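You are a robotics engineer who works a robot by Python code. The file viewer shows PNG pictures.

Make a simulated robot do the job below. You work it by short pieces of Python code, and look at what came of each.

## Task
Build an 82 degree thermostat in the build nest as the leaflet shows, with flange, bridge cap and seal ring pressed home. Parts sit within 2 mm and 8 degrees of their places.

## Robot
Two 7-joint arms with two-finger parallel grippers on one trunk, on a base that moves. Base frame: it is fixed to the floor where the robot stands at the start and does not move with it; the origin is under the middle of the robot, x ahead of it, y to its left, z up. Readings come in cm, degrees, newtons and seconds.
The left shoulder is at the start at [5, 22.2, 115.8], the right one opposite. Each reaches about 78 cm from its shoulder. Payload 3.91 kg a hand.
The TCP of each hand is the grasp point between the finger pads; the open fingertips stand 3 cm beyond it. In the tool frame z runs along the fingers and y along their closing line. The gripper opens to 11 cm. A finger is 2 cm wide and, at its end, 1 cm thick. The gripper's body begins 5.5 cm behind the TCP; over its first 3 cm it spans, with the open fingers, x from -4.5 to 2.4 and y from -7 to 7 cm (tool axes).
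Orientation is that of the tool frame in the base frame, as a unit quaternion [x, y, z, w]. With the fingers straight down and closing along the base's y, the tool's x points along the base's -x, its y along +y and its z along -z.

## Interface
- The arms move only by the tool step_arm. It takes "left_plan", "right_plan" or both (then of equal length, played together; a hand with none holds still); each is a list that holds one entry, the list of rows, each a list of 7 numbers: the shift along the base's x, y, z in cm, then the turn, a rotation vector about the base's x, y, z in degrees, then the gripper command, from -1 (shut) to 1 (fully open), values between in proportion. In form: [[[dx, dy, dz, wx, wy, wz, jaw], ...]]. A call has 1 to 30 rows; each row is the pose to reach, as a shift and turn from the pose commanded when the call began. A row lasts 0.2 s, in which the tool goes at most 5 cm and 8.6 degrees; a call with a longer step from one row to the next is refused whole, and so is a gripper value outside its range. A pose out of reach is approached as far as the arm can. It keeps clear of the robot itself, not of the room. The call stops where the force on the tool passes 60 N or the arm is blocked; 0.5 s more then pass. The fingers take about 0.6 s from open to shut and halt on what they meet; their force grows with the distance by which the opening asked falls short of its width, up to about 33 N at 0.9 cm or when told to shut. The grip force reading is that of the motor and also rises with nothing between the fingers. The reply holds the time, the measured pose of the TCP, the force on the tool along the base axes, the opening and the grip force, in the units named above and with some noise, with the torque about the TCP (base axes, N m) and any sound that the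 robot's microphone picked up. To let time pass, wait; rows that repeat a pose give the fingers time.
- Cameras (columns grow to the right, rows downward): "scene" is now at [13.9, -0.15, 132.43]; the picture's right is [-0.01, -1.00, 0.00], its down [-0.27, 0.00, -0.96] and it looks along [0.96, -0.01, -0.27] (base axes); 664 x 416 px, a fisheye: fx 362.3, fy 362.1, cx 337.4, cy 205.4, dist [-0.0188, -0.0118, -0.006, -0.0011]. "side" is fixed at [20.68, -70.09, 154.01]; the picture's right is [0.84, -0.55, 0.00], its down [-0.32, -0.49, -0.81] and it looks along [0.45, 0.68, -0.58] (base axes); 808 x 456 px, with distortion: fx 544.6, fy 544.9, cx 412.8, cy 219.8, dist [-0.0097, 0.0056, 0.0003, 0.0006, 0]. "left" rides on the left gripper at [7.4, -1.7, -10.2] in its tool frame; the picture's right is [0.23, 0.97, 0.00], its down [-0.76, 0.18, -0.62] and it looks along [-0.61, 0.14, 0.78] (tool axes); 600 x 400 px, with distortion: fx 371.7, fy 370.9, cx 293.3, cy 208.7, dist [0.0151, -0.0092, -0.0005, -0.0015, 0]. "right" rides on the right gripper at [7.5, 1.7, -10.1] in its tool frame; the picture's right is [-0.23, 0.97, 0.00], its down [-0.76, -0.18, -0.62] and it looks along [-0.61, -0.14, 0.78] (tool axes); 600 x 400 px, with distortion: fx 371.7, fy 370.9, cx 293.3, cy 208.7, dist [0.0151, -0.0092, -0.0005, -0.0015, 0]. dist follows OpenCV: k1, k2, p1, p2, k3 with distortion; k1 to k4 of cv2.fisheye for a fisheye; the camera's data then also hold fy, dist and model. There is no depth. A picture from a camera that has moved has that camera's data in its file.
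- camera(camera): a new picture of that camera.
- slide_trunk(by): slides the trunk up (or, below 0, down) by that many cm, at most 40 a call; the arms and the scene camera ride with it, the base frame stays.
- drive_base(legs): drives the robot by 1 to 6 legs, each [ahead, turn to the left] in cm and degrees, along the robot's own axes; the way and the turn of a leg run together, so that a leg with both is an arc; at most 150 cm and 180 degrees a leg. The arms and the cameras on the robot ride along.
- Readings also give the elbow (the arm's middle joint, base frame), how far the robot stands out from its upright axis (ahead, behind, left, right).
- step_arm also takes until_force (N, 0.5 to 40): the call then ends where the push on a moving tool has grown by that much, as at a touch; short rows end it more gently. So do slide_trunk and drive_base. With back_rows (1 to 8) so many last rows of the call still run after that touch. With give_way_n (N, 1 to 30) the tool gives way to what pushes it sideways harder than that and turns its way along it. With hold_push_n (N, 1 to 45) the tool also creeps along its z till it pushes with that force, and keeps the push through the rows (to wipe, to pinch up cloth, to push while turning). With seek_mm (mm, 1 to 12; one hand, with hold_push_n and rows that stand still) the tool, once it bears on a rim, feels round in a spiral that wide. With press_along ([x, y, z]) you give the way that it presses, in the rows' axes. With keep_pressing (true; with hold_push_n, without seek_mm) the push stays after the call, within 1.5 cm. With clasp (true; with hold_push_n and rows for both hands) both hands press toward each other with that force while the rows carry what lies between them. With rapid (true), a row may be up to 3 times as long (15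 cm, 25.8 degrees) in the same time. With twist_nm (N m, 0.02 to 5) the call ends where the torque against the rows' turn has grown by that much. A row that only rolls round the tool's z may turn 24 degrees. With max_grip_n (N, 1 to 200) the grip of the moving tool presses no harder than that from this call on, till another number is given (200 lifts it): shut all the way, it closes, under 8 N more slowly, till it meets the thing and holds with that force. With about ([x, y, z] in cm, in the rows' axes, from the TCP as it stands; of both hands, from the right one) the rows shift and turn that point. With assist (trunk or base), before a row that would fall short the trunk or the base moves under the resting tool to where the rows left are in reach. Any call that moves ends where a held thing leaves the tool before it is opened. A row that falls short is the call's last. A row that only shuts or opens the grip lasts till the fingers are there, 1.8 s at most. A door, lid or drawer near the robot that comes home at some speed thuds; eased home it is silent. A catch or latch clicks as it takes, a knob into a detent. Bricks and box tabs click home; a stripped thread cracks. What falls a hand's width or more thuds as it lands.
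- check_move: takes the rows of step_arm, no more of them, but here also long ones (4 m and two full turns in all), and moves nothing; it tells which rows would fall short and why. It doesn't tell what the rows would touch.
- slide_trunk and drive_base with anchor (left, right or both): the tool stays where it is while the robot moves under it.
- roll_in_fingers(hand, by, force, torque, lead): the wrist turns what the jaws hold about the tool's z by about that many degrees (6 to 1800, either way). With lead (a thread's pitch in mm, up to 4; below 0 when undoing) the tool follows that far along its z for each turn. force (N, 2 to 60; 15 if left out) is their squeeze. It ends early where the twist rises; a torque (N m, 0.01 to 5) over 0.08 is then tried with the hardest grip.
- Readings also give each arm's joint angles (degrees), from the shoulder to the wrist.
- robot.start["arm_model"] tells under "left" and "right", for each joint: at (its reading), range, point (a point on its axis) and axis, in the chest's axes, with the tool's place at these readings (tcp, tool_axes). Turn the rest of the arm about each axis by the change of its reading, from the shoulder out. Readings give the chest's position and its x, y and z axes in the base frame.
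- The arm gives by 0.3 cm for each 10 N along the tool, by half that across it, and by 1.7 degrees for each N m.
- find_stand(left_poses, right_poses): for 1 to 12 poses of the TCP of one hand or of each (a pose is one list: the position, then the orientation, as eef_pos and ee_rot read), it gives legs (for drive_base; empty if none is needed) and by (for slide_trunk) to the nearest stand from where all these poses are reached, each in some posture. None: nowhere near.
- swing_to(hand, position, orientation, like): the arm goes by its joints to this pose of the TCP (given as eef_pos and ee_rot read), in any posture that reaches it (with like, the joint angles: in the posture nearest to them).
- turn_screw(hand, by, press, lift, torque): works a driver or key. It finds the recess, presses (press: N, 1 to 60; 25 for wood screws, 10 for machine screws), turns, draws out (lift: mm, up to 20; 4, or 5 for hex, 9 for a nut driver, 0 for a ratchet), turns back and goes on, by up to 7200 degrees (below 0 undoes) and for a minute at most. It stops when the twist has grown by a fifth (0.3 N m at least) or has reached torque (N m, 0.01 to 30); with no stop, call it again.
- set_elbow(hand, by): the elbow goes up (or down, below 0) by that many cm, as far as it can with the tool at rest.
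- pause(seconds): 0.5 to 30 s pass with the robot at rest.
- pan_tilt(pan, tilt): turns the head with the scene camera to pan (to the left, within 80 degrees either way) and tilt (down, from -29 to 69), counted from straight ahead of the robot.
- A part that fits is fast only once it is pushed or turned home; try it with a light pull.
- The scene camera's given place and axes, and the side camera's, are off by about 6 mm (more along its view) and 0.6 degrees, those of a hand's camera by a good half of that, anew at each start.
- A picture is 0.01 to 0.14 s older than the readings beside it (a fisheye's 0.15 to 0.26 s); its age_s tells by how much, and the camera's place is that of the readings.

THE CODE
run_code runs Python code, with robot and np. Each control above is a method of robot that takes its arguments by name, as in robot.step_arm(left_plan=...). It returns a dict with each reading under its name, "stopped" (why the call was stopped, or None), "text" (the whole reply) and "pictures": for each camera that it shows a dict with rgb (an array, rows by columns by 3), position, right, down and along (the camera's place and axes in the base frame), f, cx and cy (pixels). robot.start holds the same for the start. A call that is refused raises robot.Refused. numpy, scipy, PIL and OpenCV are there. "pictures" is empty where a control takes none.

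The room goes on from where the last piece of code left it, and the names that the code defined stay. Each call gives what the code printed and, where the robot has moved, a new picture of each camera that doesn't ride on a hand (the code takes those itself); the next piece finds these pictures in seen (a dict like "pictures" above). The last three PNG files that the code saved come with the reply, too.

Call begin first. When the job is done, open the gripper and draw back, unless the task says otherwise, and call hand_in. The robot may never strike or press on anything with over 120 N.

Request:
begin()

```text
The code runs in /workdir/runs/start0.
clock: 0.0
left_eef_pos: [43.42, 22.45, 113.33]
left_ee_rot: [-0.001, 1.0, 0.0, -0.001]
left_force: [1.0, 0.4, -0.7]
left_moment: [-0.02, 0.01, 0.02]
left_gripper_width: 11.01
left_grip_force: 0.1
left_joint angles: [101.3, 46.6, -73.7, 96.9, -78.5, 113.1, -126.1]
left_elbow: [26.39, 42.59, 120.54]
right_eef_pos: [30.93, -14.19, 117.27]
right_ee_rot: [0.0, 1.0, 0.0, -0.001]
right_force: [0.6, -0.5, 0.4]
right_moment: [0.02, 0.03, 0.0]
right_gripper_width: 11.0
right_grip_force: 0.0
right_joint angles: [105.7, 39.4, -63.6, 116.7, -60.2, 115.2, -92.9]
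right_elbow: [28.14, -39.55, 122.99]
trunk travel left (down, up): [-40.0, 8.2]
robot x, y, heading: [-0.07, 0.26, 0.0]
stands out: [48.2, 29.3, 49.5, 46.6]
chest position: [-0.03, 0.08, 115.76]
chest axes: [[1.0, 0.0, 0.0], [0.0, 1.0, 0.0], [0.0, 0.0, 1.0]]
head pan, tilt: [-0.9, 15.9]
at 0 s; pictures: scene, side
```

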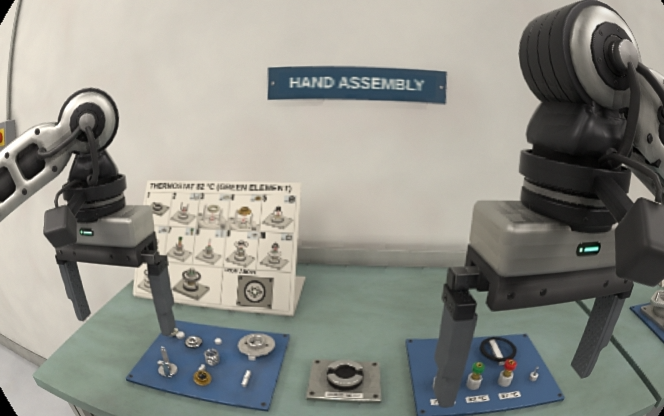

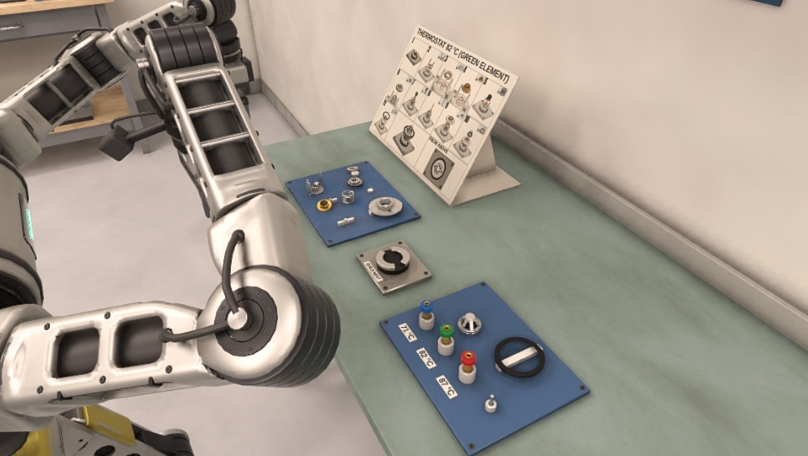

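```python
import numpy as np, cv2, json, time
from PIL import Image
print(robot.start.keys())
print(robot.start['arm_model'])
for k,v in robot.start['pictures'].items():
    print(k,{a:b for a,b in v.items() if a!='rgb'})
l=robot.camera(camera='left'); r=robot.camera(camera='right')
print(l['text'])
print({a:b for a,b in l['pictures']['left'].items() if a!='rgb'})
Image.fromarray(l['pictures']['left']['rgb']).save('l.png')
Image.fromarray(r['pictures']['right']['rgb']).save('r.png')
import os; print(os.listdir('.'))
```

```text
dict_keys(['stopped', 'text', 'clock', 'left_eef_pos', 'left_ee_rot', 'left_force', 'left_moment', 'left_gripper_width', 'left_grip_force', 'left_joint angles', 'left_elbow', 'right_eef_pos', 'right_ee_rot', 'right_force', 'right_moment', 'right_gripper_width', 'right_grip_force', 'right_joint angles', 'right_elbow', 'trunk travel left (down, up)', 'robot x, y, heading', 'stands out', 'chest position', 'chest axes', 'head pan, tilt', 'pictures', 'arm_model'])
{'left': {'at': [101.29, 46.65, -73.71, 96.93, -78.49, 113.08, -126.13], 'range': [[-66.0, 170.0], [-23.0, 147.0], [-147.0, 147.0], [2.0, 144.0], [-164.0, 164.0], [-115.0, 115.0], [-172.0, 172.0]], 'point': [[5.0, 15.78, 0.0], [5.0, 22.22, 0.0], [11.01, 28.72, 1.2], [26.29, 42.55, 4.82], [32.79, 36.99, 8.81], [43.44, 22.47, 16.5], [43.44, 22.46, 11.0]], 'axis': [[0.0, -1.0, 0.0], [-0.1958, 0.0, 0.9806], [-0.6732, -0.7272, -0.1344], [0.388, -0.1926, -0.9013], [-0.5436, 0.7419, -0.3926], [0.8067, 0.591, -0.0004], [-0.0001, 0.0007, 1.0]], 'slides': [False, False, False, False, False, False, False], 'tcp': [43.44, 22.45, -2.5], 'tool_axes': [[-1.0, -0.0017, -0.0001], [-0.0017, 1.0, -0.0007], [0.0001, -0.0007, -1.0]]}, 'right': {'at': [105.74, 39.42, -63.62, 116.72, -60.18, 115.16, -92.92], 'range':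 [[-66.0, 170.0], [-23.0, 147.0], [-147.0, 147.0], [2.0, 144.0], [-164.0, 164.0], [-115.0, 115.0], [-172.0, 172.0]], 'point': [[5.0, -15.78, 0.0], [5.0, -22.22, 0.0], [11.64, -27.89, 1.87], [27.98, -39.74, 7.4], [30.13, -31.92, 12.22], [31.05, -14.22, 20.56], [31.04, -14.22, 15.06]], 'axis': [[0.0, -1.0, 0.0], [0.2712, 0.0, -0.9625], [0.7436, -0.635, 0.2095], [-0.5146, -0.3433, 0.7857], [0.047, 0.9037, 0.4256], [-0.9987, 0.0513, 0.0013], [-0.0013, 0.0006, -1.0]], 'slides': [False, False, False, False, False, False, False], 'tcp': [31.02, -14.21, 1.56], 'tool_axes': [[-1.0, 0.0004, 0.0013], [0.0004, 1.0, 0.0006], [-0.0013, 0.0006, -1.0]]}}
scene {'position': array([ 13.9 ,  -0.15, 132.43]), 'right': array([-0.0149, -0.9999,  0.    ]), 'down': array([-0.274 ,  0.0041, -0.9617]), 'along': array([ 0.9616, -0.0143, -0.274 ]), 'f': 362.3, 'cx': 337.4, 'cy': 205.4, 'fy': 362.1, 'dist': array([-0.0188, -0.0118, -0.006 , -0.0011]), 'model': 'fisheye', 'age_s': 0.25}
right {'position': array([ 23.55, -12.42, 127.42]), 'right': array([2.275e-01, 9.737e-01, 9.000e-04]), 'down': array([ 0.7621, -0.1787,  0.6222]), 'along': array([ 0.6062, -0.1409, -0.7828]), 'f': 371.7, 'cx': 293.3, 'cy': 208.7, 'fy': 370.9, 'dist': array([ 0.0151, -0.0092, -0.0005, -0.0015,  0.    ]), 'model': 'radial', 'age_s': 0.116}
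left {'position': array([ 35.99,  20.77, 123.53]), 'right': array([-2.289e-01,  9.734e-01, -6.000e-04]), 'down': array([0.7615, 0.1795, 0.6227]), 'along': array([ 0.6063,  0.1421, -0.7824]), 'f': 371.7, 'cx': 293.3, 'cy': 208.7, 'fy': 370.9, 'dist': array([ 0.0151, -0.0092, -0.0005, -0.0015,  0.    ]), 'model': 'radial', 'age_s': 0.119}
side {'position': array([ 20.68, -70.09, 154.01]), 'right': array([ 0.837 , -0.5472,  0.    ]), 'down': array([-0.3182, -0.4868, -0.8135]), 'along': array([ 0.4451,  0.6809, -0.5816]), 'f': 544.6, 'cx': 412.8, 'cy': 219.8, 'fy': 544.9, 'dist': array([-0.0097,  0.0056,  0.0003,  0.0006,  0.    ]), 'model': 'radial', 'age_s': 0.128}
taken
{'position': array([ 35.99,  20.77, 123.53]), 'right': array([-2.289e-01,  9.734e-01, -6.000e-04]), 'down': array([0.7615, 0.1795, 0.6227]), 'along': array([ 0.6063,  0.1421, -0.7824]), 'f': 371.7, 'cx': 293.3, 'cy': 208.7, 'fy': 370.9, 'dist': array([ 0.0151, -0.0092, -0.0005, -0.0015,  0.    ]), 'model': 'radial', 'age_s': 0.119}
['now.json', '.link', 'r.png', '.new', '.mark', '.shown', 'l.png', 'printed.txt', 'pics']
at 0 s; pictures: l.png, r.png
```

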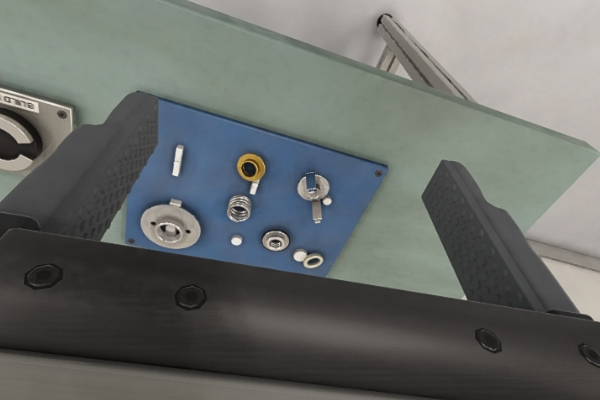

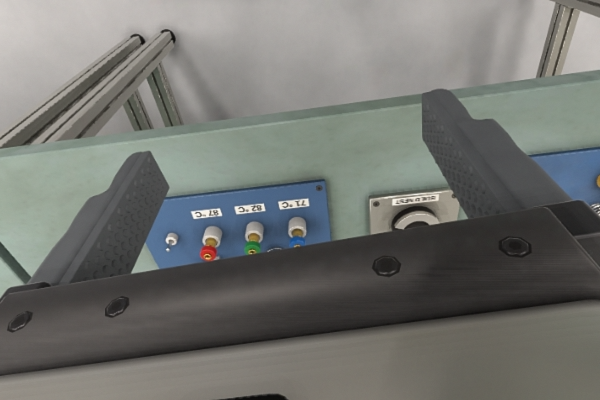

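```python
from scipy.spatial.transform import Rotation as Rot
def ray(c,u,v):
    K=np.array([[c['f'],0,c['cx']],[0,c.get('fy',c['f']),c['cy']],[0,0,1]])
    p=np.array([[[u,v]]],float)
    if c.get('model')=='fisheye': q=cv2.fisheye.undistortPoints(p,K,np.array(c['dist'],float))[0,0]
    else: q=cv2.undistortPoints(p,K,np.array(c['dist'],float))[0,0]
    d=q[0]*np.array(c['right'])+q[1]*np.array(c['down'])+np.array(c['along'])
    return np.array(c['position'],float),d/np.linalg.norm(d)
def onz(c,u,v,z):
    o,d=ray(c,u,v); return o+d*(z-o[2])/d[2]
def proj(c,P):
    P=np.atleast_2d(np.array(P,float))-c['position']
    Q=np.stack([P@c['right'],P@c['down'],P@c['along']],1)
    K=np.array([[c['f'],0,c['cx']],[0,c.get('fy',c['f']),c['cy']],[0,0,1]])
    if c.get('model')=='fisheye': p=cv2.fisheye.projectPoints(Q[None],np.zeros(3),np.zeros(3),K,np.array(c['dist'],float))[0][0]
    else: p=cv2.projectPoints(Q,np.zeros(3),np.zeros(3),K,np.array(c['dist'],float))[0][:,0]
    return p
def tri(obs):
    A=np.zeros((3,3));b=np.zeros(3);R=[]
    for c,u,v in obs:
        o,d=ray(c,u,v);M=np.eye(3)-np.outer(d,d);A+=M;b+=M@o;R.append((o,M))
    P=np.linalg.solve(A,b)
    return P,[round(float(np.linalg.norm(M@(P-o))),2) for o,M in R]
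def crop(c,box,s,name,rot=False):
    im=Image.fromarray(c['rgb'] if isinstance(c,dict) else c).crop(box)
    im=im.resize((int(im.width*s),int(im.height*s)),Image.LANCZOS)
    if rot: im=im.rotate(180)
    im.save(name)
np.set_printoptions(precision=2,suppress=True)
S0=robot.start['pictures']
sc,sd=S0['scene'],S0['side']
print('leaf TL',tri([(sc,147,181),(sd,421,25)]))
print('leaf TR',tri([(sc,301,183),(sd,519,78)]))
print('leaf BR',tri([(sc,293,316),(sd,443,206)]))
print('leaf BL',tri([(sc,133,294),(sd,369,131)]))
print('nest',tri([(sc,345,373),(sd,393,257)]))
print('flange',tri([(sc,257,343),(sd,386,205),(S0['left'],170,224)]))
print('green',tri([(sc,477,367),(sd,446,330),(S0['right'],254,249)]))
crop(sc,(120,165,320,325),5,'a.png')
crop(sd,(350,15,540,215),5,'b.png')
```

```text
leaf TL (array([101.61,  50.11, 113.73]), [0.88, 0.88])
leaf TR (array([ 96.64,   7.  , 113.88]), [0.48, 0.48])
leaf BR (array([79.92,  8.35, 88.18]), [0.52, 0.52])
leaf BL (array([85.7 , 51.39, 87.31]), [1.03, 1.03])
nest (array([60.71, -2.17, 89.29]), [0.11, 0.11])
flange (array([68.22, 13.5 , 89.61]), [0.81, 0.4, 0.51])
green (array([ 56.5 , -24.67,  92.17]), [0.69, 0.1, 0.74])
at 0 s; pictures: a.png, b.png
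```

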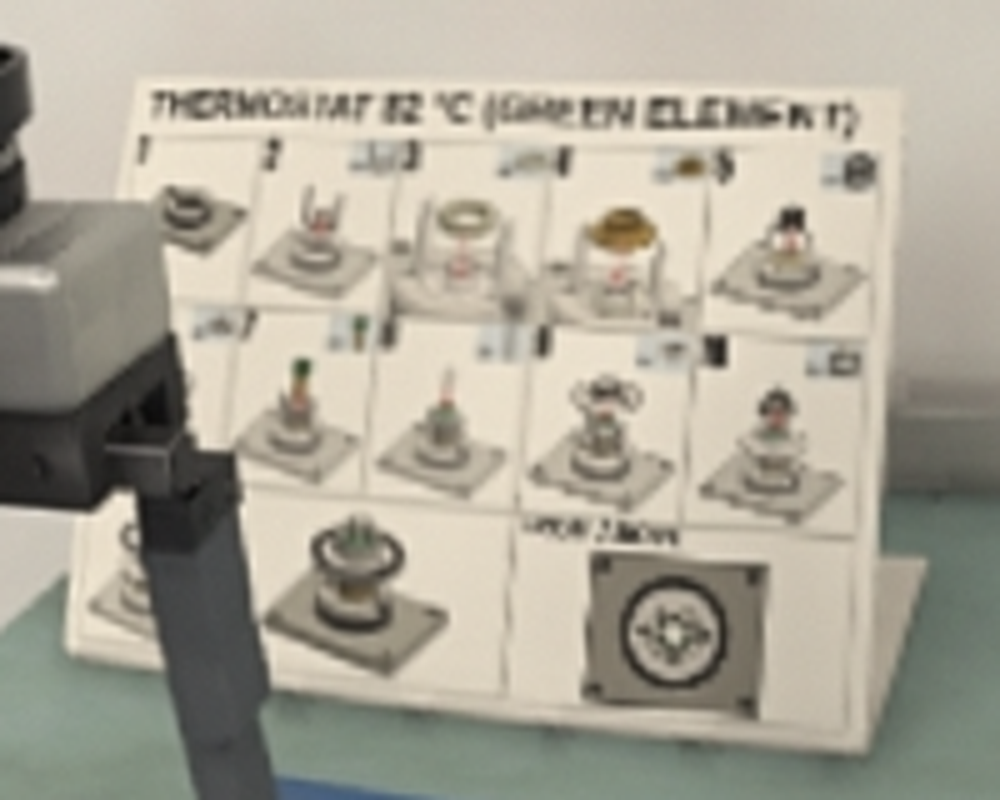

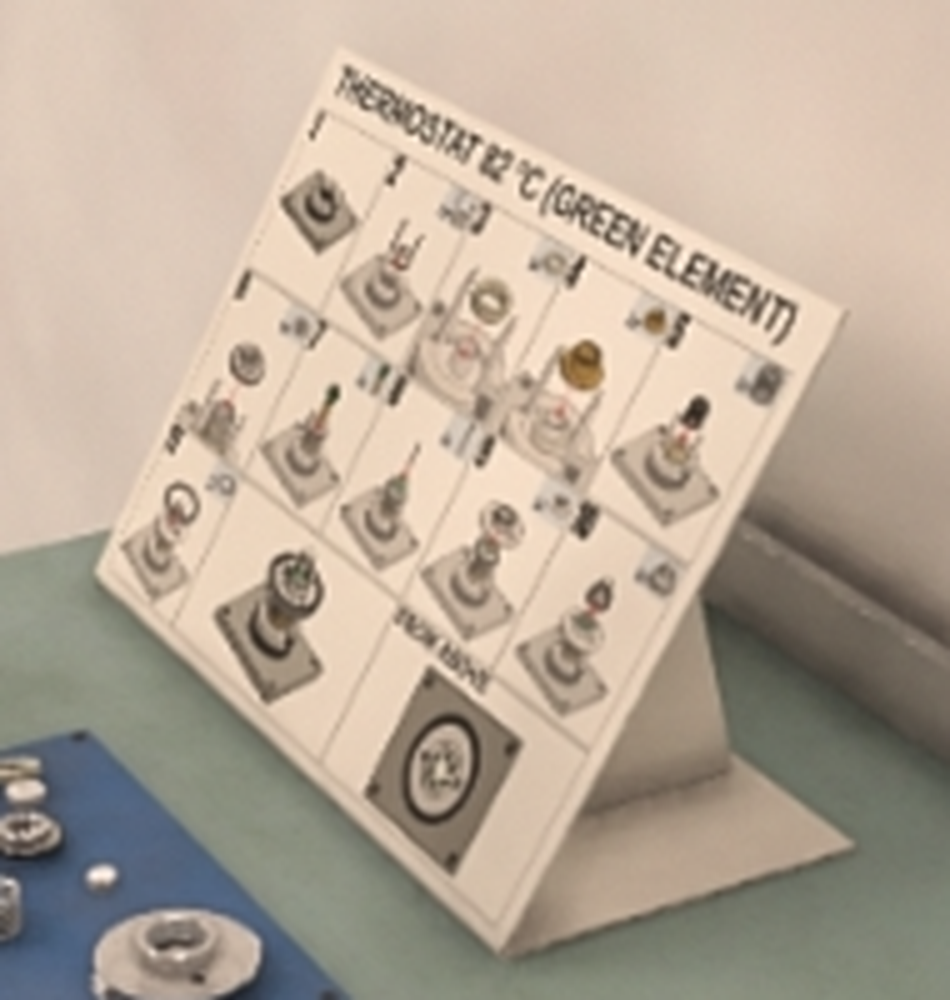

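```python
ST={'r':robot.start}
GR={'left':1.0,'right':1.0}
def upd(r):
    if 'left_eef_pos' in r or 'right_eef_pos' in r:
        ST['r']={**ST['r'],**r}
    return r
def pos(h): return np.array(ST['r'][h+'_eef_pos'],float)
def rot(h): return Rot.from_quat(ST['r'][h+'_ee_rot'])
def jaw(w): return float(np.clip(w/5.5-1,-1,1))
def rep(r,h):
    print(h,'p',np.array(r[h+'_eef_pos']),'rv',np.round((Rot.from_quat(r[h+'_ee_rot'])*DOWN.inv()).as_euler('xyz',degrees=True),1),'F',r[h+'_force'],'M',r[h+'_moment'],'w',r[h+'_gripper_width'],'g',r[h+'_grip_force'],'stop',r['stopped'])
DOWN=Rot.from_quat([0,1,0,0])
def Rd(yaw=0,pitch=0,roll=0):
    # pitch>0: fingers tip forward (away from the camera side)
    return Rot.from_euler('z',yaw,degrees=True)*Rot.from_euler('y',-pitch,degrees=True)*Rot.from_euler('x',roll,degrees=True)*DOWN
def mkrows(h,p,R,g,step=3.0,astep=7.0):
    d=np.array(p,float)-pos(h) if p is not None else np.zeros(3)
    rv=(R*rot(h).inv()).as_rotvec(degrees=True) if R is not None else np.zeros(3)
    n=int(max(1,np.ceil(np.linalg.norm(d)/step),np.ceil(np.linalg.norm(rv)/astep)))
    return [[*map(float,d*i/n),*map(float,rv*i/n),g] for i in range(1,n+1)]
def go(h,p=None,R=None,w=None,step=3.0,astep=7.0,quiet=False,**kw):
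    if w is not None: GR[h]=jaw(w)
    for _ in range(6):
        rows=mkrows(h,p,R,GR[h],step,astep)
        r=upd(robot.step_arm(**{h+'_plan':[rows[:30]]},**kw))
        if len(rows)<=30 or r['stopped']: break
    if not quiet or r['stopped']: rep(r,h)
    return r
def chk(h,p,R):
    rows=mkrows(h,p,R,GR[h],10,20)
    return robot.check_move(**{h+'_plan':[rows]})['text']
def cam(h,name=None,rot_=True,s=1.5):
    c=robot.camera(camera=h)['pictures'][h]
    if name:
        crop(c,(0,0,c['rgb'].shape[1],c['rgb'].shape[0]),s,name,rot_ and h in('left','right'))
    return c
print(onz(S0['right'],300,109,87.3),onz(S0['left'],500,108,87.3),onz(S0['right'],10,147,87.3))
for nm,o in dict(a=[(sc,127,380),(sd,285,181),(S0['left'],388,166)],b=[(sc,269,411),(sd,328,247)],c=[(sc,406,340),(sd,485,282)],d=[(sc,527,335),(sd,591,391)]).items(): print(nm,tri(o))
print(chk('left',[75,29,106],Rd(-6,35)))
print(chk('left',[85,29,106],Rd(-6,35)))
print(robot.find_stand(left_poses=[[85,29,106,*Rd(-6,35).as_quat()]])['text'])
```

```text
[ 40.69 -15.6   87.3 ] [46.4  44.91 87.3 ] [ 37.54 -50.76  87.3 ]
a (array([54.89, 36.46, 88.18]), [0.57, 0.22, 0.42])
b (array([53.13, 10.11, 86.97]), [0.25, 0.25])
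c (array([ 72.51, -15.03,  87.02]), [0.18, 0.18])
d (array([ 70.13, -42.23,  86.97]), [0.1, 0.1])
left hand would fall short: row 4 (row 4: joint 7 at its end (1 is at the shoulder); short by 5.0 cm and 5.0 degrees; no clear posture reaches the last pose from here; it does with the base 10.0 cm ahead and 0.0 to the left; it does with the tool turned by [15.0, -23.0, 12.0] degrees about the base axes; with assist the robot looks for a place from which the rows are in reach)
left hand would fall short: row 3, 4, 5 (row 3: joint 7 at its end (1 is at the shoulder); short by 0.5 cm and 0.0 degrees; no clear posture reaches the last pose from here; it does with the base 20.0 cm ahead and 0.0 to the left; with assist the robot looks for a place from which the rows are in reach)
legs: [[0.0, 18.4], [23.72, 0.0], [0.0, -18.4]]
by: 0.0
at 0 s; pictures: scene, side
```

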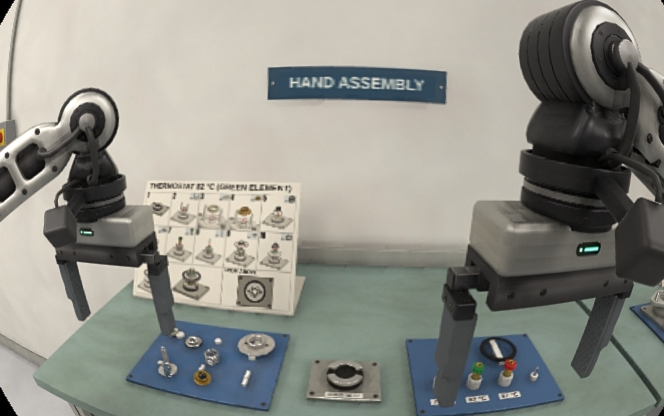

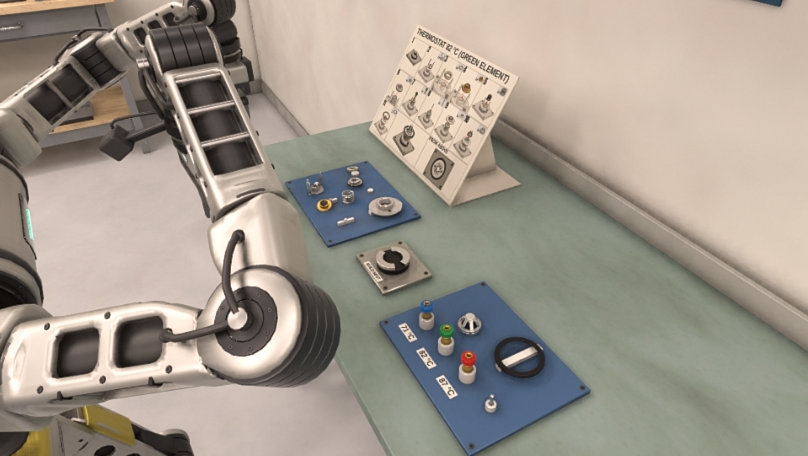

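```python
r=upd(robot.pan_tilt(pan=0,tilt=65))
print(r['text'])
```

```text
clock: 1.6
left_eef_pos: [43.42, 22.45, 113.33]
left_ee_rot: [-0.001, 1.0, 0.0, -0.001]
left_force: [0.1, 0.1, -0.3]
left_moment: [0.01, 0.03, 0.04]
left_gripper_width: 11.01
left_grip_force: 0.0
left_joint angles: [101.3, 46.6, -73.7, 96.9, -78.5, 113.1, -126.1]
left_elbow: [26.39, 42.59, 120.54]
right_eef_pos: [30.93, -14.19, 117.27]
right_ee_rot: [0.0, 1.0, 0.0, -0.001]
right_force: [-0.8, 0.0, -0.9]
right_moment: [0.01, 0.0, 0.0]
right_gripper_width: 11.0
right_grip_force: 0.1
right_joint angles: [105.7, 39.4, -63.6, 116.7, -60.2, 115.2, -92.9]
right_elbow: [28.14, -39.55, 122.99]
trunk travel left (down, up): [-40.0, 8.2]
robot x, y, heading: [-0.07, 0.26, 0.0]
stands out: [48.2, 29.3, 49.5, 46.6]
chest position: [-0.03, 0.08, 115.76]
chest axes: [[1.0, 0.0, 0.0], [0.0, 1.0, 0.0], [0.0, 0.0, 1.0]]
head pan, tilt: [0.0, 65.0]
at 2 s; pictures: scene, side
```

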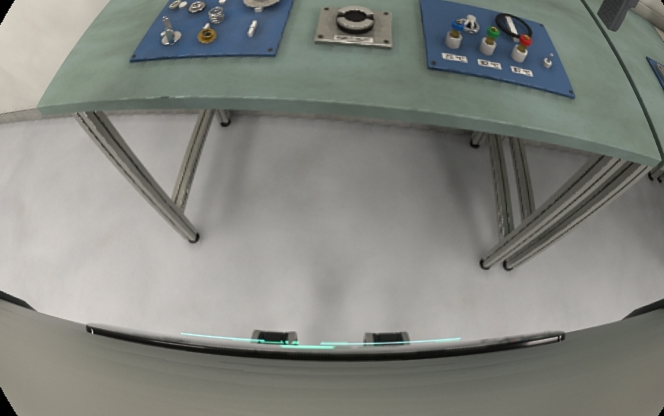

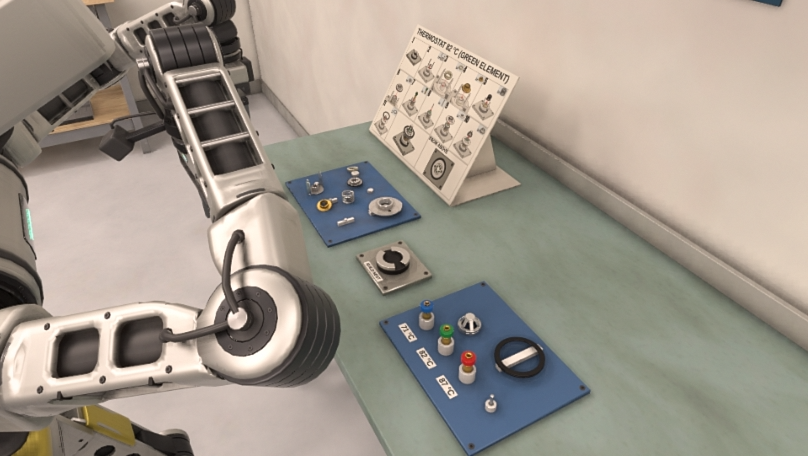

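```python
r=upd(robot.drive_base(legs=[[16,0]]))
print(r['text'])
r=upd(robot.pan_tilt(pan=0,tilt=42))
def Rf(yaw=0,pitch=0):
    # camera on the far/top side; pitch>0 tips the fingers forward
    return Rot.from_euler('z',yaw,degrees=True)*Rot.from_euler('y',-pitch,degrees=True)*Rot.from_euler('z',180,degrees=True)*DOWN
print(chk('left',pos('left'),Rd(90)))
print(chk('left',pos('left'),Rd(-90)))
```

```text
clock: 3.3
left_eef_pos: [59.68, 22.43, 113.3]
left_ee_rot: [0.0, 1.0, 0.0, -0.001]
left_force: [-1.4, -0.8, 0.0]
left_moment: [0.01, 0.03, 0.0]
left_gripper_width: 11.01
left_grip_force: 0.1
left_joint angles: [101.3, 46.6, -73.7, 96.9, -78.5, 113.1, -126.1]
left_elbow: [42.49, 42.4, 120.71]
right_eef_pos: [47.0, -14.26, 117.31]
right_ee_rot: [0.001, 1.0, 0.0, -0.001]
right_force: [-0.1, -0.7, 0.0]
right_moment: [-0.01, 0.03, -0.01]
right_gripper_width: 11.0
right_grip_force: 0.1
right_joint angles: [105.7, 39.4, -63.6, 116.7, -60.2, 115.2, -92.9]
right_elbow: [44.14, -39.82, 123.07]
trunk travel left (down, up): [-40.0, 8.2]
robot x, y, heading: [15.94, 0.38, -0.1]
stands out: [48.2, 29.3, 49.5, 46.6]
chest position: [16.18, 0.11, 115.88]
chest axes: [[1.0, -0.0019, -0.0003], [0.0019, 1.0, 0.0], [0.0003, 0.0, 1.0]]
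head pan, tilt: [0.0, 65.0]
every row is in reach
left hand would fall short: row 3, 4, 5 (row 3: joint 6, 7 at its end (1 is at the shoulder); short by 0.2 cm and 7.0 degrees; another posture of the arm reaches the last pose; with assist the robot looks for a place from which the rows are in reach)
at 5 s; pictures: scene, side
```

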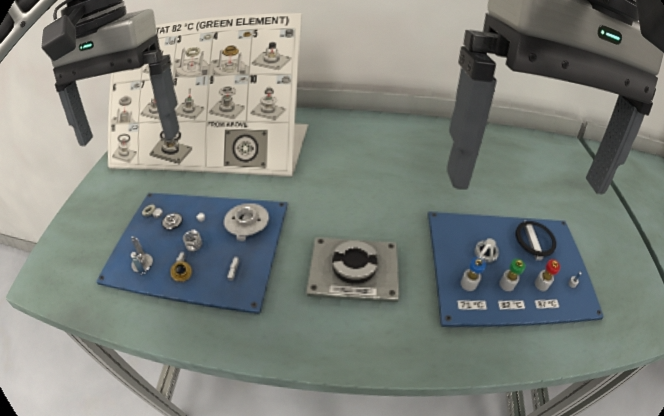

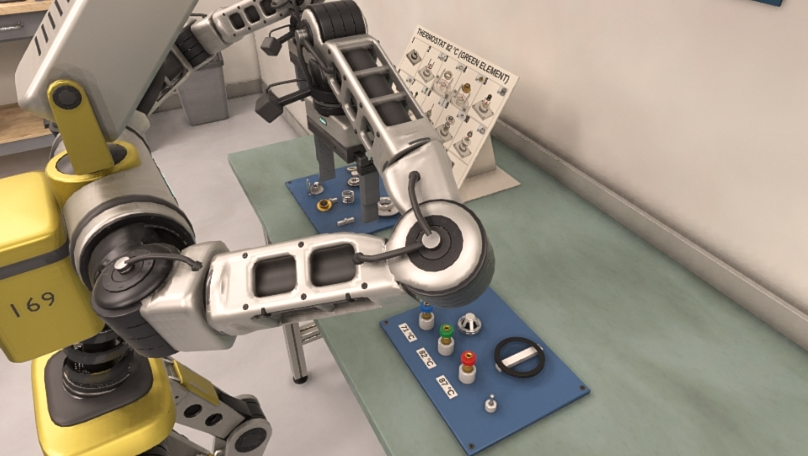

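```python
s1=seen['scene']
print('TR',tri([(s1,302,13),(sd,519,78),(sc,301,183)]))
print('BR',tri([(s1,293,176),(sd,446,206),(sc,293,316)]))
print('BL',tri([(s1,107,167),(sd,369,131),(sc,133,294)]))
go('left',[59.7,24,112],Rd(90))
go('left',[59.7,24,112],Rd(175))
print(ST['r']['left_joint angles'])
print(chk('left',[70,28,112],Rf(-6,80)))
go('left',[70,28,112],Rf(-6,80))
print(ST['r']['left_joint angles'])
cl1=cam('left','l.png',False)
```

```text
TR (array([ 96.18,   6.57, 114.29]), [0.56, 0.65, 0.55])
BR (array([80.7 ,  8.16, 88.11]), [0.56, 0.63, 0.44])
BL (array([85.84, 51.48, 87.69]), [0.83, 1.44, 0.62])
left p [ 59.59  23.94 112.03] rv [ 0.1 -0.1 90.2] F [0.3, 0.4, 0.3] M [0.0, 0.01, 0.0] w 11.01 g 0.1 stop None
left p [ 59.7   24.05 111.83] rv [ -0.3  -0.2 174.6] F [0.4, -0.2, -0.4] M [0.01, 0.01, -0.01] w 11.01 g 0.0 stop None
[118.8, 49.8, -100.0, 97.6, -70.0, 100.0, 42.7]
every row is in reach
left p [ 69.96  28.08 112.09] rv [  0.7  80.2 174.6] F [-0.2, 0.3, -0.8] M [0.01, -0.06, 0.02] w 11.01 g 0.1 stop None
[66.9, 73.4, -65.0, 123.7, -163.8, 45.3, 71.6]
at 14 s; pictures: scene, side, l.png
```

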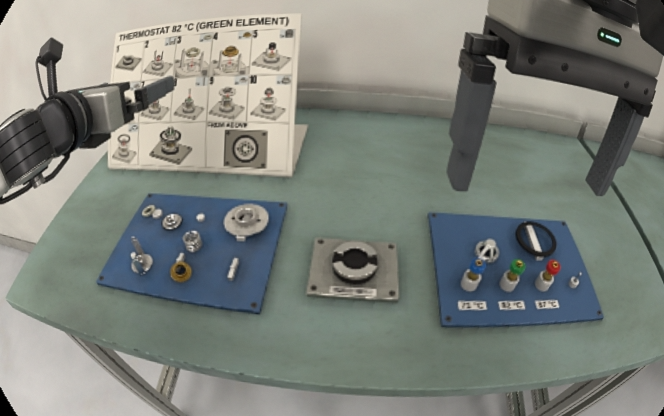

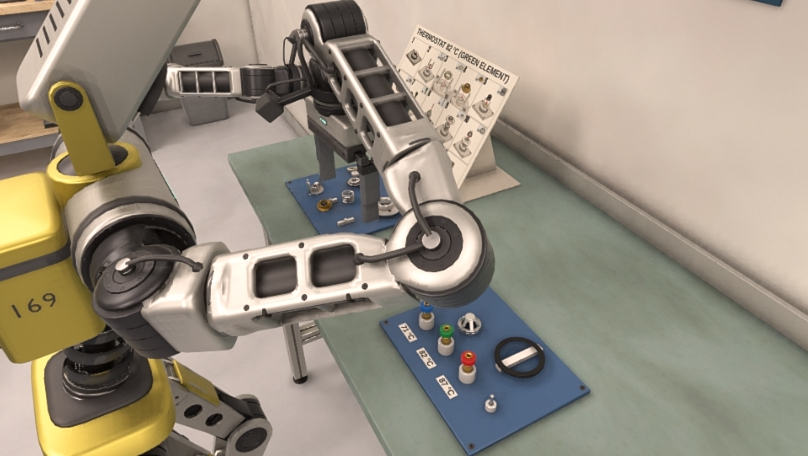

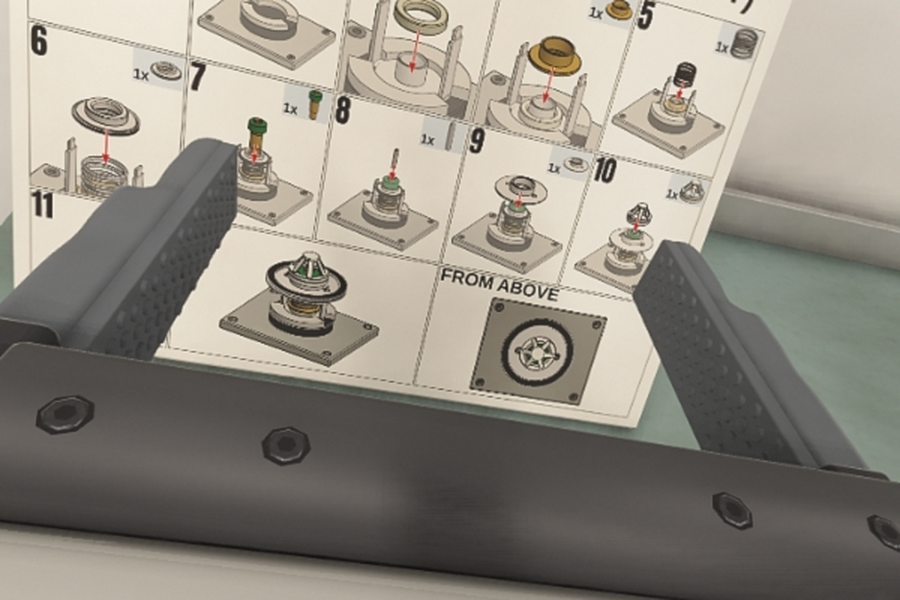

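```python
BR=np.array([80.7,8.2,88.0]);TR=np.array([96.2,6.6,114.3]);BL=np.array([85.6,51.5,88.0])
eu=(BR-BL)/np.linalg.norm(BR-BL); ev=TR-BR; ev-=eu*(ev@eu); ev/=np.linalg.norm(ev); nn=np.cross(eu,ev)
print(eu,ev,nn)
def LP(u,v): return BL+eu*u+ev*v
def rectify(c,O,e1,e2,u0,u1,v0,v1,s):
    U,V=np.meshgrid(np.arange(u0,u1,1/s),np.arange(v1,v0,-1/s))
    P=O+U[...,None]*e1+V[...,None]*e2
    p=proj(c,P.reshape(-1,3)).reshape(*U.shape,2).astype(np.float32)
    return cv2.remap(c['rgb'],p[...,0],p[...,1],cv2.INTER_CUBIC)
CAMT={'left':np.array([7.4,-1.7,-10.2]),'right':np.array([7.5,1.7,-10.1])}
def leafview(u,v,clear=3.5,pitch=84):
    R=Rf(-6.5,pitch)
    # viewing ray through pixel (300,115)
    dt=np.array([-0.61,0.14,0.78])+(115-208.7)/371*np.array([-0.76,0.18,-0.62]); dt/=np.linalg.norm(dt)
    d=R.apply(dt)
    for L in np.arange(12,30,0.2):
        p=LP(u,v)-d*L-R.apply(CAMT['left'])
        tips=[p+R.apply([x,y,3]) for x in(-1,1) for y in(-6.5,6.5)]
        if min((t-BL)@nn for t in tips)>=clear: break
    return p,R
for i,(u,v) in enumerate([(14,23),(22,23),(34,23)]):
    p,R=leafview(u,v,4.0); print(p,chk('left',p,R))
    go('left',p,R)
    c=cam('left')
    Image.fromarray(rectify(c,BL,eu,ev,u-12,u+12,v-7,v+7,45)).save(f'p{i}.png')
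```

```text
[-0.11 -0.99  0.  ] [ 0.51 -0.06  0.86] [-0.85  0.1   0.51]
[ 88.21  37.22 109.14] every row is in reach
left p [ 88.    37.18 109.15] rv [  1.9  84.  175. ] F [-0.4, 0.0, 0.2] M [-0.01, -0.01, 0.0] w 11.01 g 0.0 stop None
[ 87.31  29.27 109.14] every row is in reach
left p [ 87.53  29.15 109.16] rv [  1.7  83.8 175.3] F [0.9, 0.0, -0.1] M [-0.01, -0.03, 0.0] w 11.01 g 0.1 stop None
[ 85.96  17.35 109.14] left hand would fall short: row 2 (row 2: joint 5 at its end (1 is at the shoulder); short by 6.1 cm and 0.0 degrees; another posture of the arm reaches the last pose; with assist the robot looks for a place from which the rows are in reach)
left p [ 86.77  23.48 109.  ] rv [ -3.9  84.1 169.7] F [0.3, 0.0, 0.1] M [0.04, 0.0, -0.05] w 11.01 g 0.1 stop None
at 19 s; pictures: scene, side, p0.png, p1.png, p2.png
```

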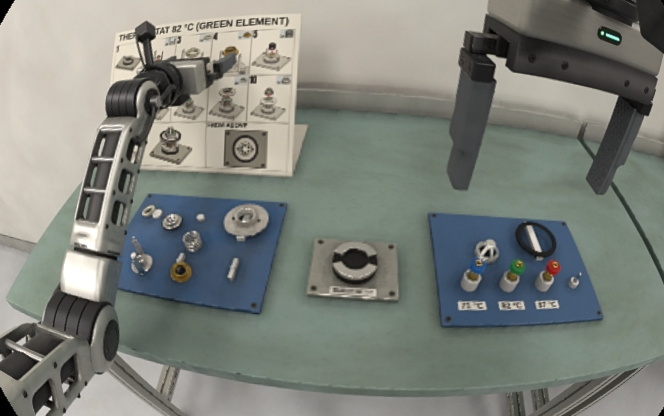

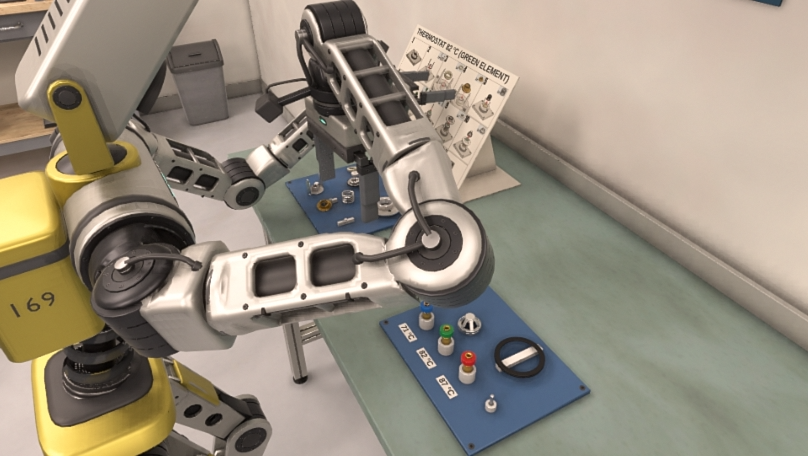

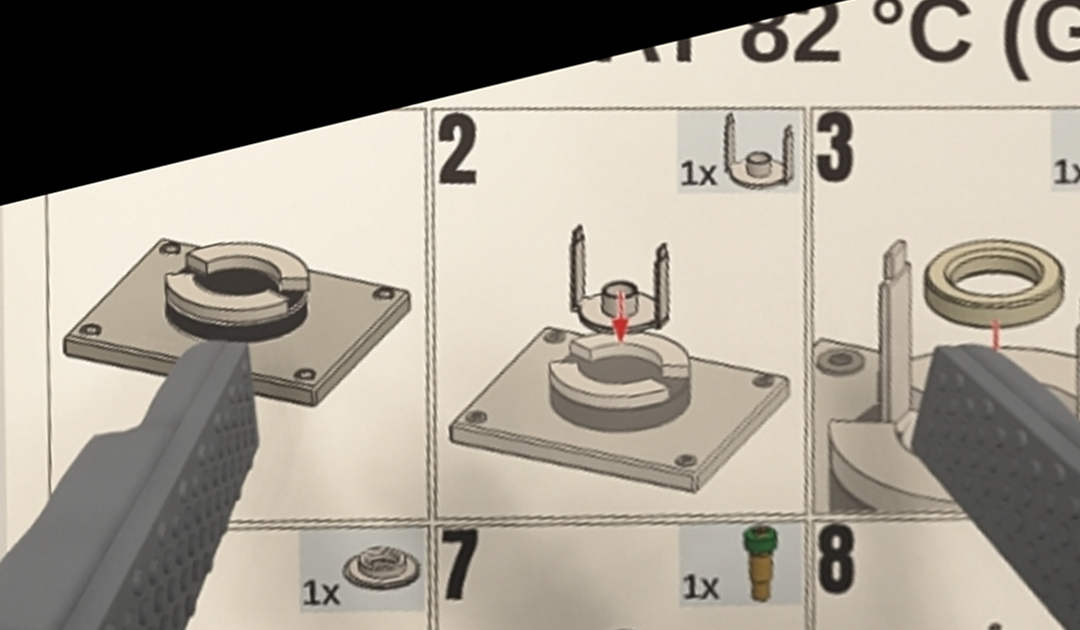

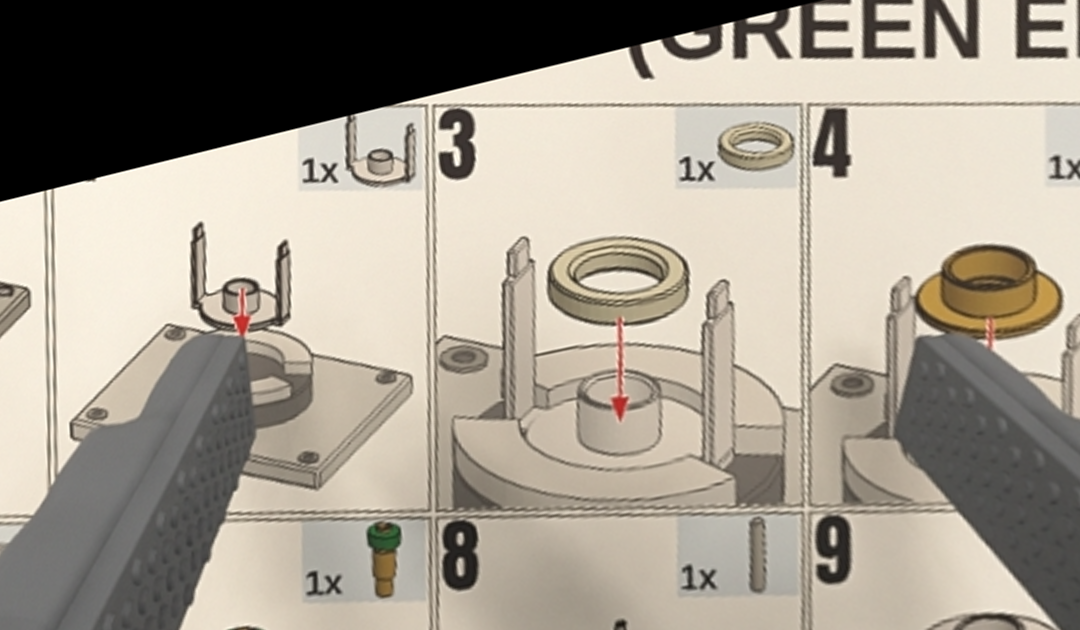

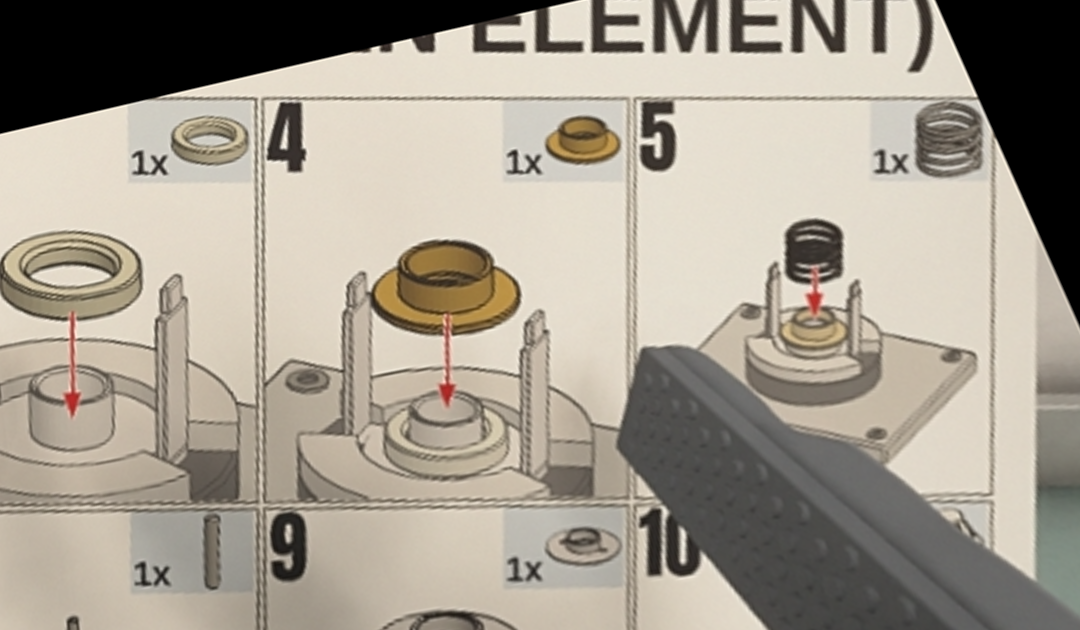

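```python
print(ST['r']['left_joint angles'],ST['r']['left_elbow'],ST['r']['chest position'])
r=go('left',[80,27,110],Rf(-6.5,70))
print(ST['r']['left_joint angles'],ST['r']['left_elbow'])
r=upd(robot.set_elbow(hand='left',by=15)); print(r['text'])
```

```text
[44.5, 11.6, -7.5, 81.2, -163.9, 39.9, -0.1] [43.06, 27.98, 96.22] [16.18, -0.03, 115.73]
left p [ 80.02  26.81 110.05] rv [  0.7  69.9 174.2] F [0.3, 0.5, 0.1] M [-0.01, -0.01, 0.01] w 11.01 g 0.1 stop None
[42.6, 19.2, -4.7, 97.7, -157.7, 68.0, 3.2] [41.69, 31.94, 96.7]
clock: 21.8
left_eef_pos: [80.0, 26.81, 110.05]
left_ee_rot: [0.818, -0.044, 0.572, 0.034]
left_force: [0.1, 0.1, 0.5]
left_moment: [-0.03, -0.02, -0.02]
left_gripper_width: 11.01
left_grip_force: 0.1
left_joint angles: [72.8, 55.0, -65.5, 97.8, -145.0, 45.5, 49.6]
left_elbow: [39.46, 45.59, 111.0]
right_eef_pos: [47.12, -14.28, 117.32]
right_ee_rot: [0.001, 1.0, 0.0, -0.001]
right_force: [-0.4, 0.6, 0.4]
right_moment: [-0.04, 0.03, 0.0]
right_gripper_width: 11.0
right_grip_force: 0.0
right_joint angles: [105.7, 39.4, -63.6, 116.8, -60.2, 115.1, -92.9]
right_elbow: [44.23, -39.64, 123.29]
trunk travel left (down, up): [-40.0, 8.2]
robot x, y, heading: [16.15, -0.27, -0.1]
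stands out: [67.5, 29.3, 52.6, 46.6]
chest position: [16.28, 0.02, 115.81]
chest axes: [[1.0, -0.0019, -0.0001], [0.0019, 1.0, 0.0], [0.0001, 0.0, 1.0]]
head pan, tilt: [0.0, 42.0]
at 22 s; pictures: scene, side
```

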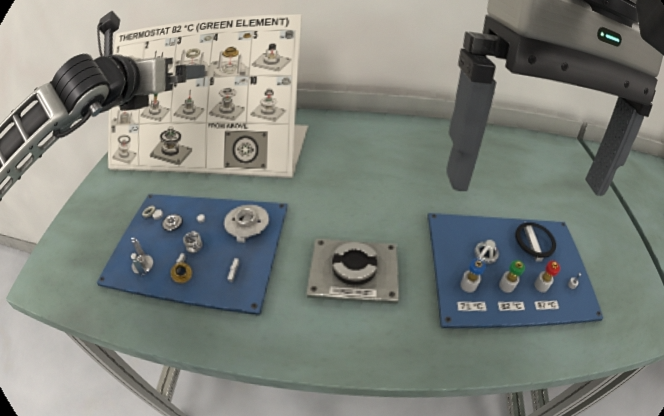

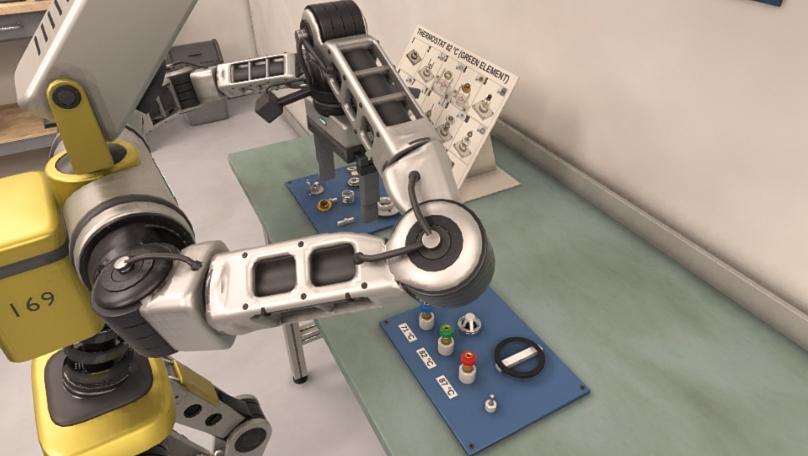

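```python
ims=[]
for i,(u,v) in enumerate([(7.5,14.5),(16,14.5),(24.5,14.5),(33,14.5),(39,14.5)]):
    p,R=leafview(u,v,3.5,65); t=chk('left',p,R); print(p,t)
    if 'every row' not in t: continue
    go('left',p,R); print(ST['r']['left_elbow'])
    c=cam('left')
    ims.append(rectify(c,BL,eu,ev,u-6.5,u+6,v-5.5,v+5.5,50))
    if ST['r']['left_elbow'][2]<104: upd(robot.set_elbow(hand='left',by=10))
for i in range(0,len(ims),2): Image.fromarray(np.hstack(ims[i:i+2])).save(f'p{i//2}.png')
```

```text
[ 86.12  43.91 103.45] every row is in reach
left p [ 86.42  43.87 103.44] rv [  0.2  65.2 173.4] F [0.1, -0.3, 0.1] M [-0.02, 0.01, -0.02] w 11.01 g 0.1 stop None
[40.47, 44.72, 111.22]
[ 85.16  35.46 103.45] every row is in reach
left p [ 85.17  35.51 103.52] rv [ -0.2  64.6 173.6] F [0.4, -0.6, 0.1] M [-0.02, 0.03, 0.01] w 11.01 g 0.0 stop None
[40.31, 45.09, 111.29]
[ 84.21  27.01 103.45] every row is in reach
left p [ 84.17  27.02 103.61] rv [ -0.1  65.5 173.2] F [0.4, -0.5, -0.1] M [0.02, -0.02, -0.02] w 11.01 g 0.0 stop None
[41.73, 43.17, 110.05]
[ 83.25  18.57 103.45] every row is in reach
left p [ 83.14  18.56 103.11] rv [ -0.3  65.  173.2] F [0.2, 0.9, 0.2] M [0.01, 0.02, 0.01] w 11.01 g 0.0 stop None
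[44.68, 39.55, 108.82]
[ 82.58  12.61 103.45] every row is in reach
left p [ 82.56  12.62 103.68] rv [  0.7  64.8 174.1] F [0.0, -0.7, 0.3] M [0.02, 0.06, 0.01] w 11.01 g 0.0 stop None
[46.7, 36.31, 108.19]
at 28 s; pictures: scene, side, p0.png, p1.png, p2.png
```

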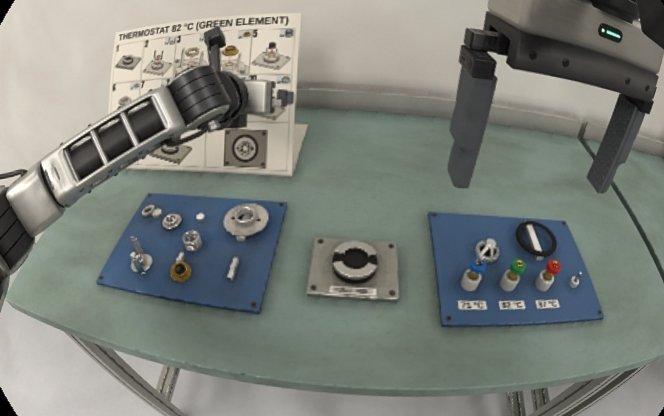

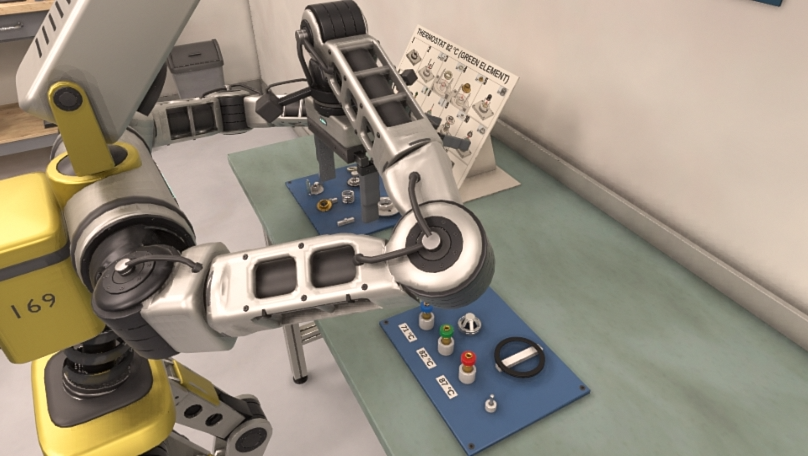

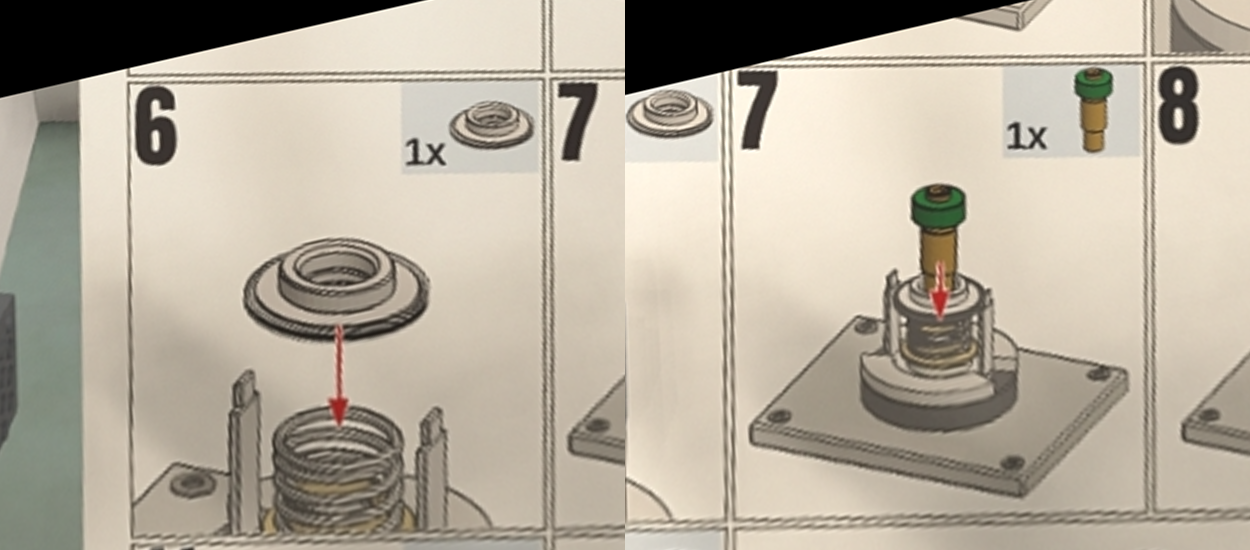

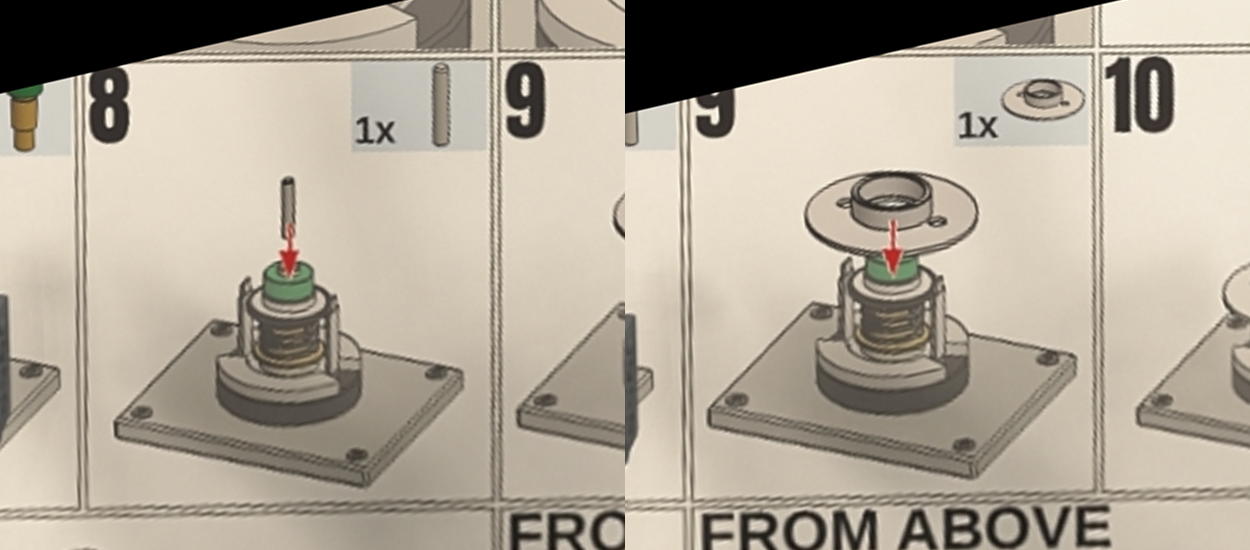

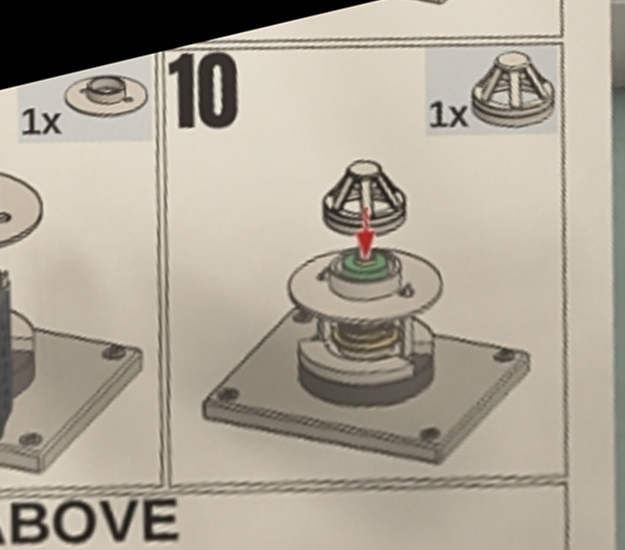

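```python
ims=[]
for i,(u,v) in enumerate([(34,5.5),(19,5.5),(7.5,5.5)]):
    p,R=leafview(u,v,3.5,55); t=chk('left',p,R); print(p,t)
    if 'every row' not in t: continue
    if i==0: go('left',[79,17,103],R)
    go('left',p,R); print(ST['r']['left_elbow'])
    c=cam('left')
    Image.fromarray(rectify(c,BL,eu,ev,u-7.5,u+7.5,v-5.5,v+5.5,65)).save(f'p{i}.png')
    if ST['r']['left_elbow'][2]<104: upd(robot.set_elbow(hand='left',by=10))
```

```text
[79.18 18.02 96.7 ] every row is in reach
left p [ 79.03  17.02 102.96] rv [ -0.2  55.  173.2] F [-0.3, 0.1, 1.0] M [0.02, -0.01, -0.02] w 11.01 g 0.0 stop None
left p [79.45 18.22 96.64] rv [ -0.5  54.9 173. ] F [0.8, 1.2, 0.3] M [-0.01, 0.01, 0.0] w 11.01 g 0.1 stop None
[43.43, 40.14, 106.79]
[80.87 32.93 96.7 ] every row is in reach
left p [80.55 32.68 96.45] rv [  0.4  55.  174. ] F [-0.1, -0.5, 0.0] M [-0.02, -0.02, -0.01] w 11.01 g 0.0 stop None
[38.76, 45.83, 109.44]
[82.16 44.35 96.7 ] every row is in reach
left p [82.01 44.14 96.88] rv [  0.6  55.  174. ] F [-0.5, -0.1, 0.3] M [0.02, 0.0, 0.04] w 11.01 g 0.0 stop None
[38.13, 46.37, 110.56]
at 33 s; pictures: scene, side, p0.png, p1.png, p2.png
```

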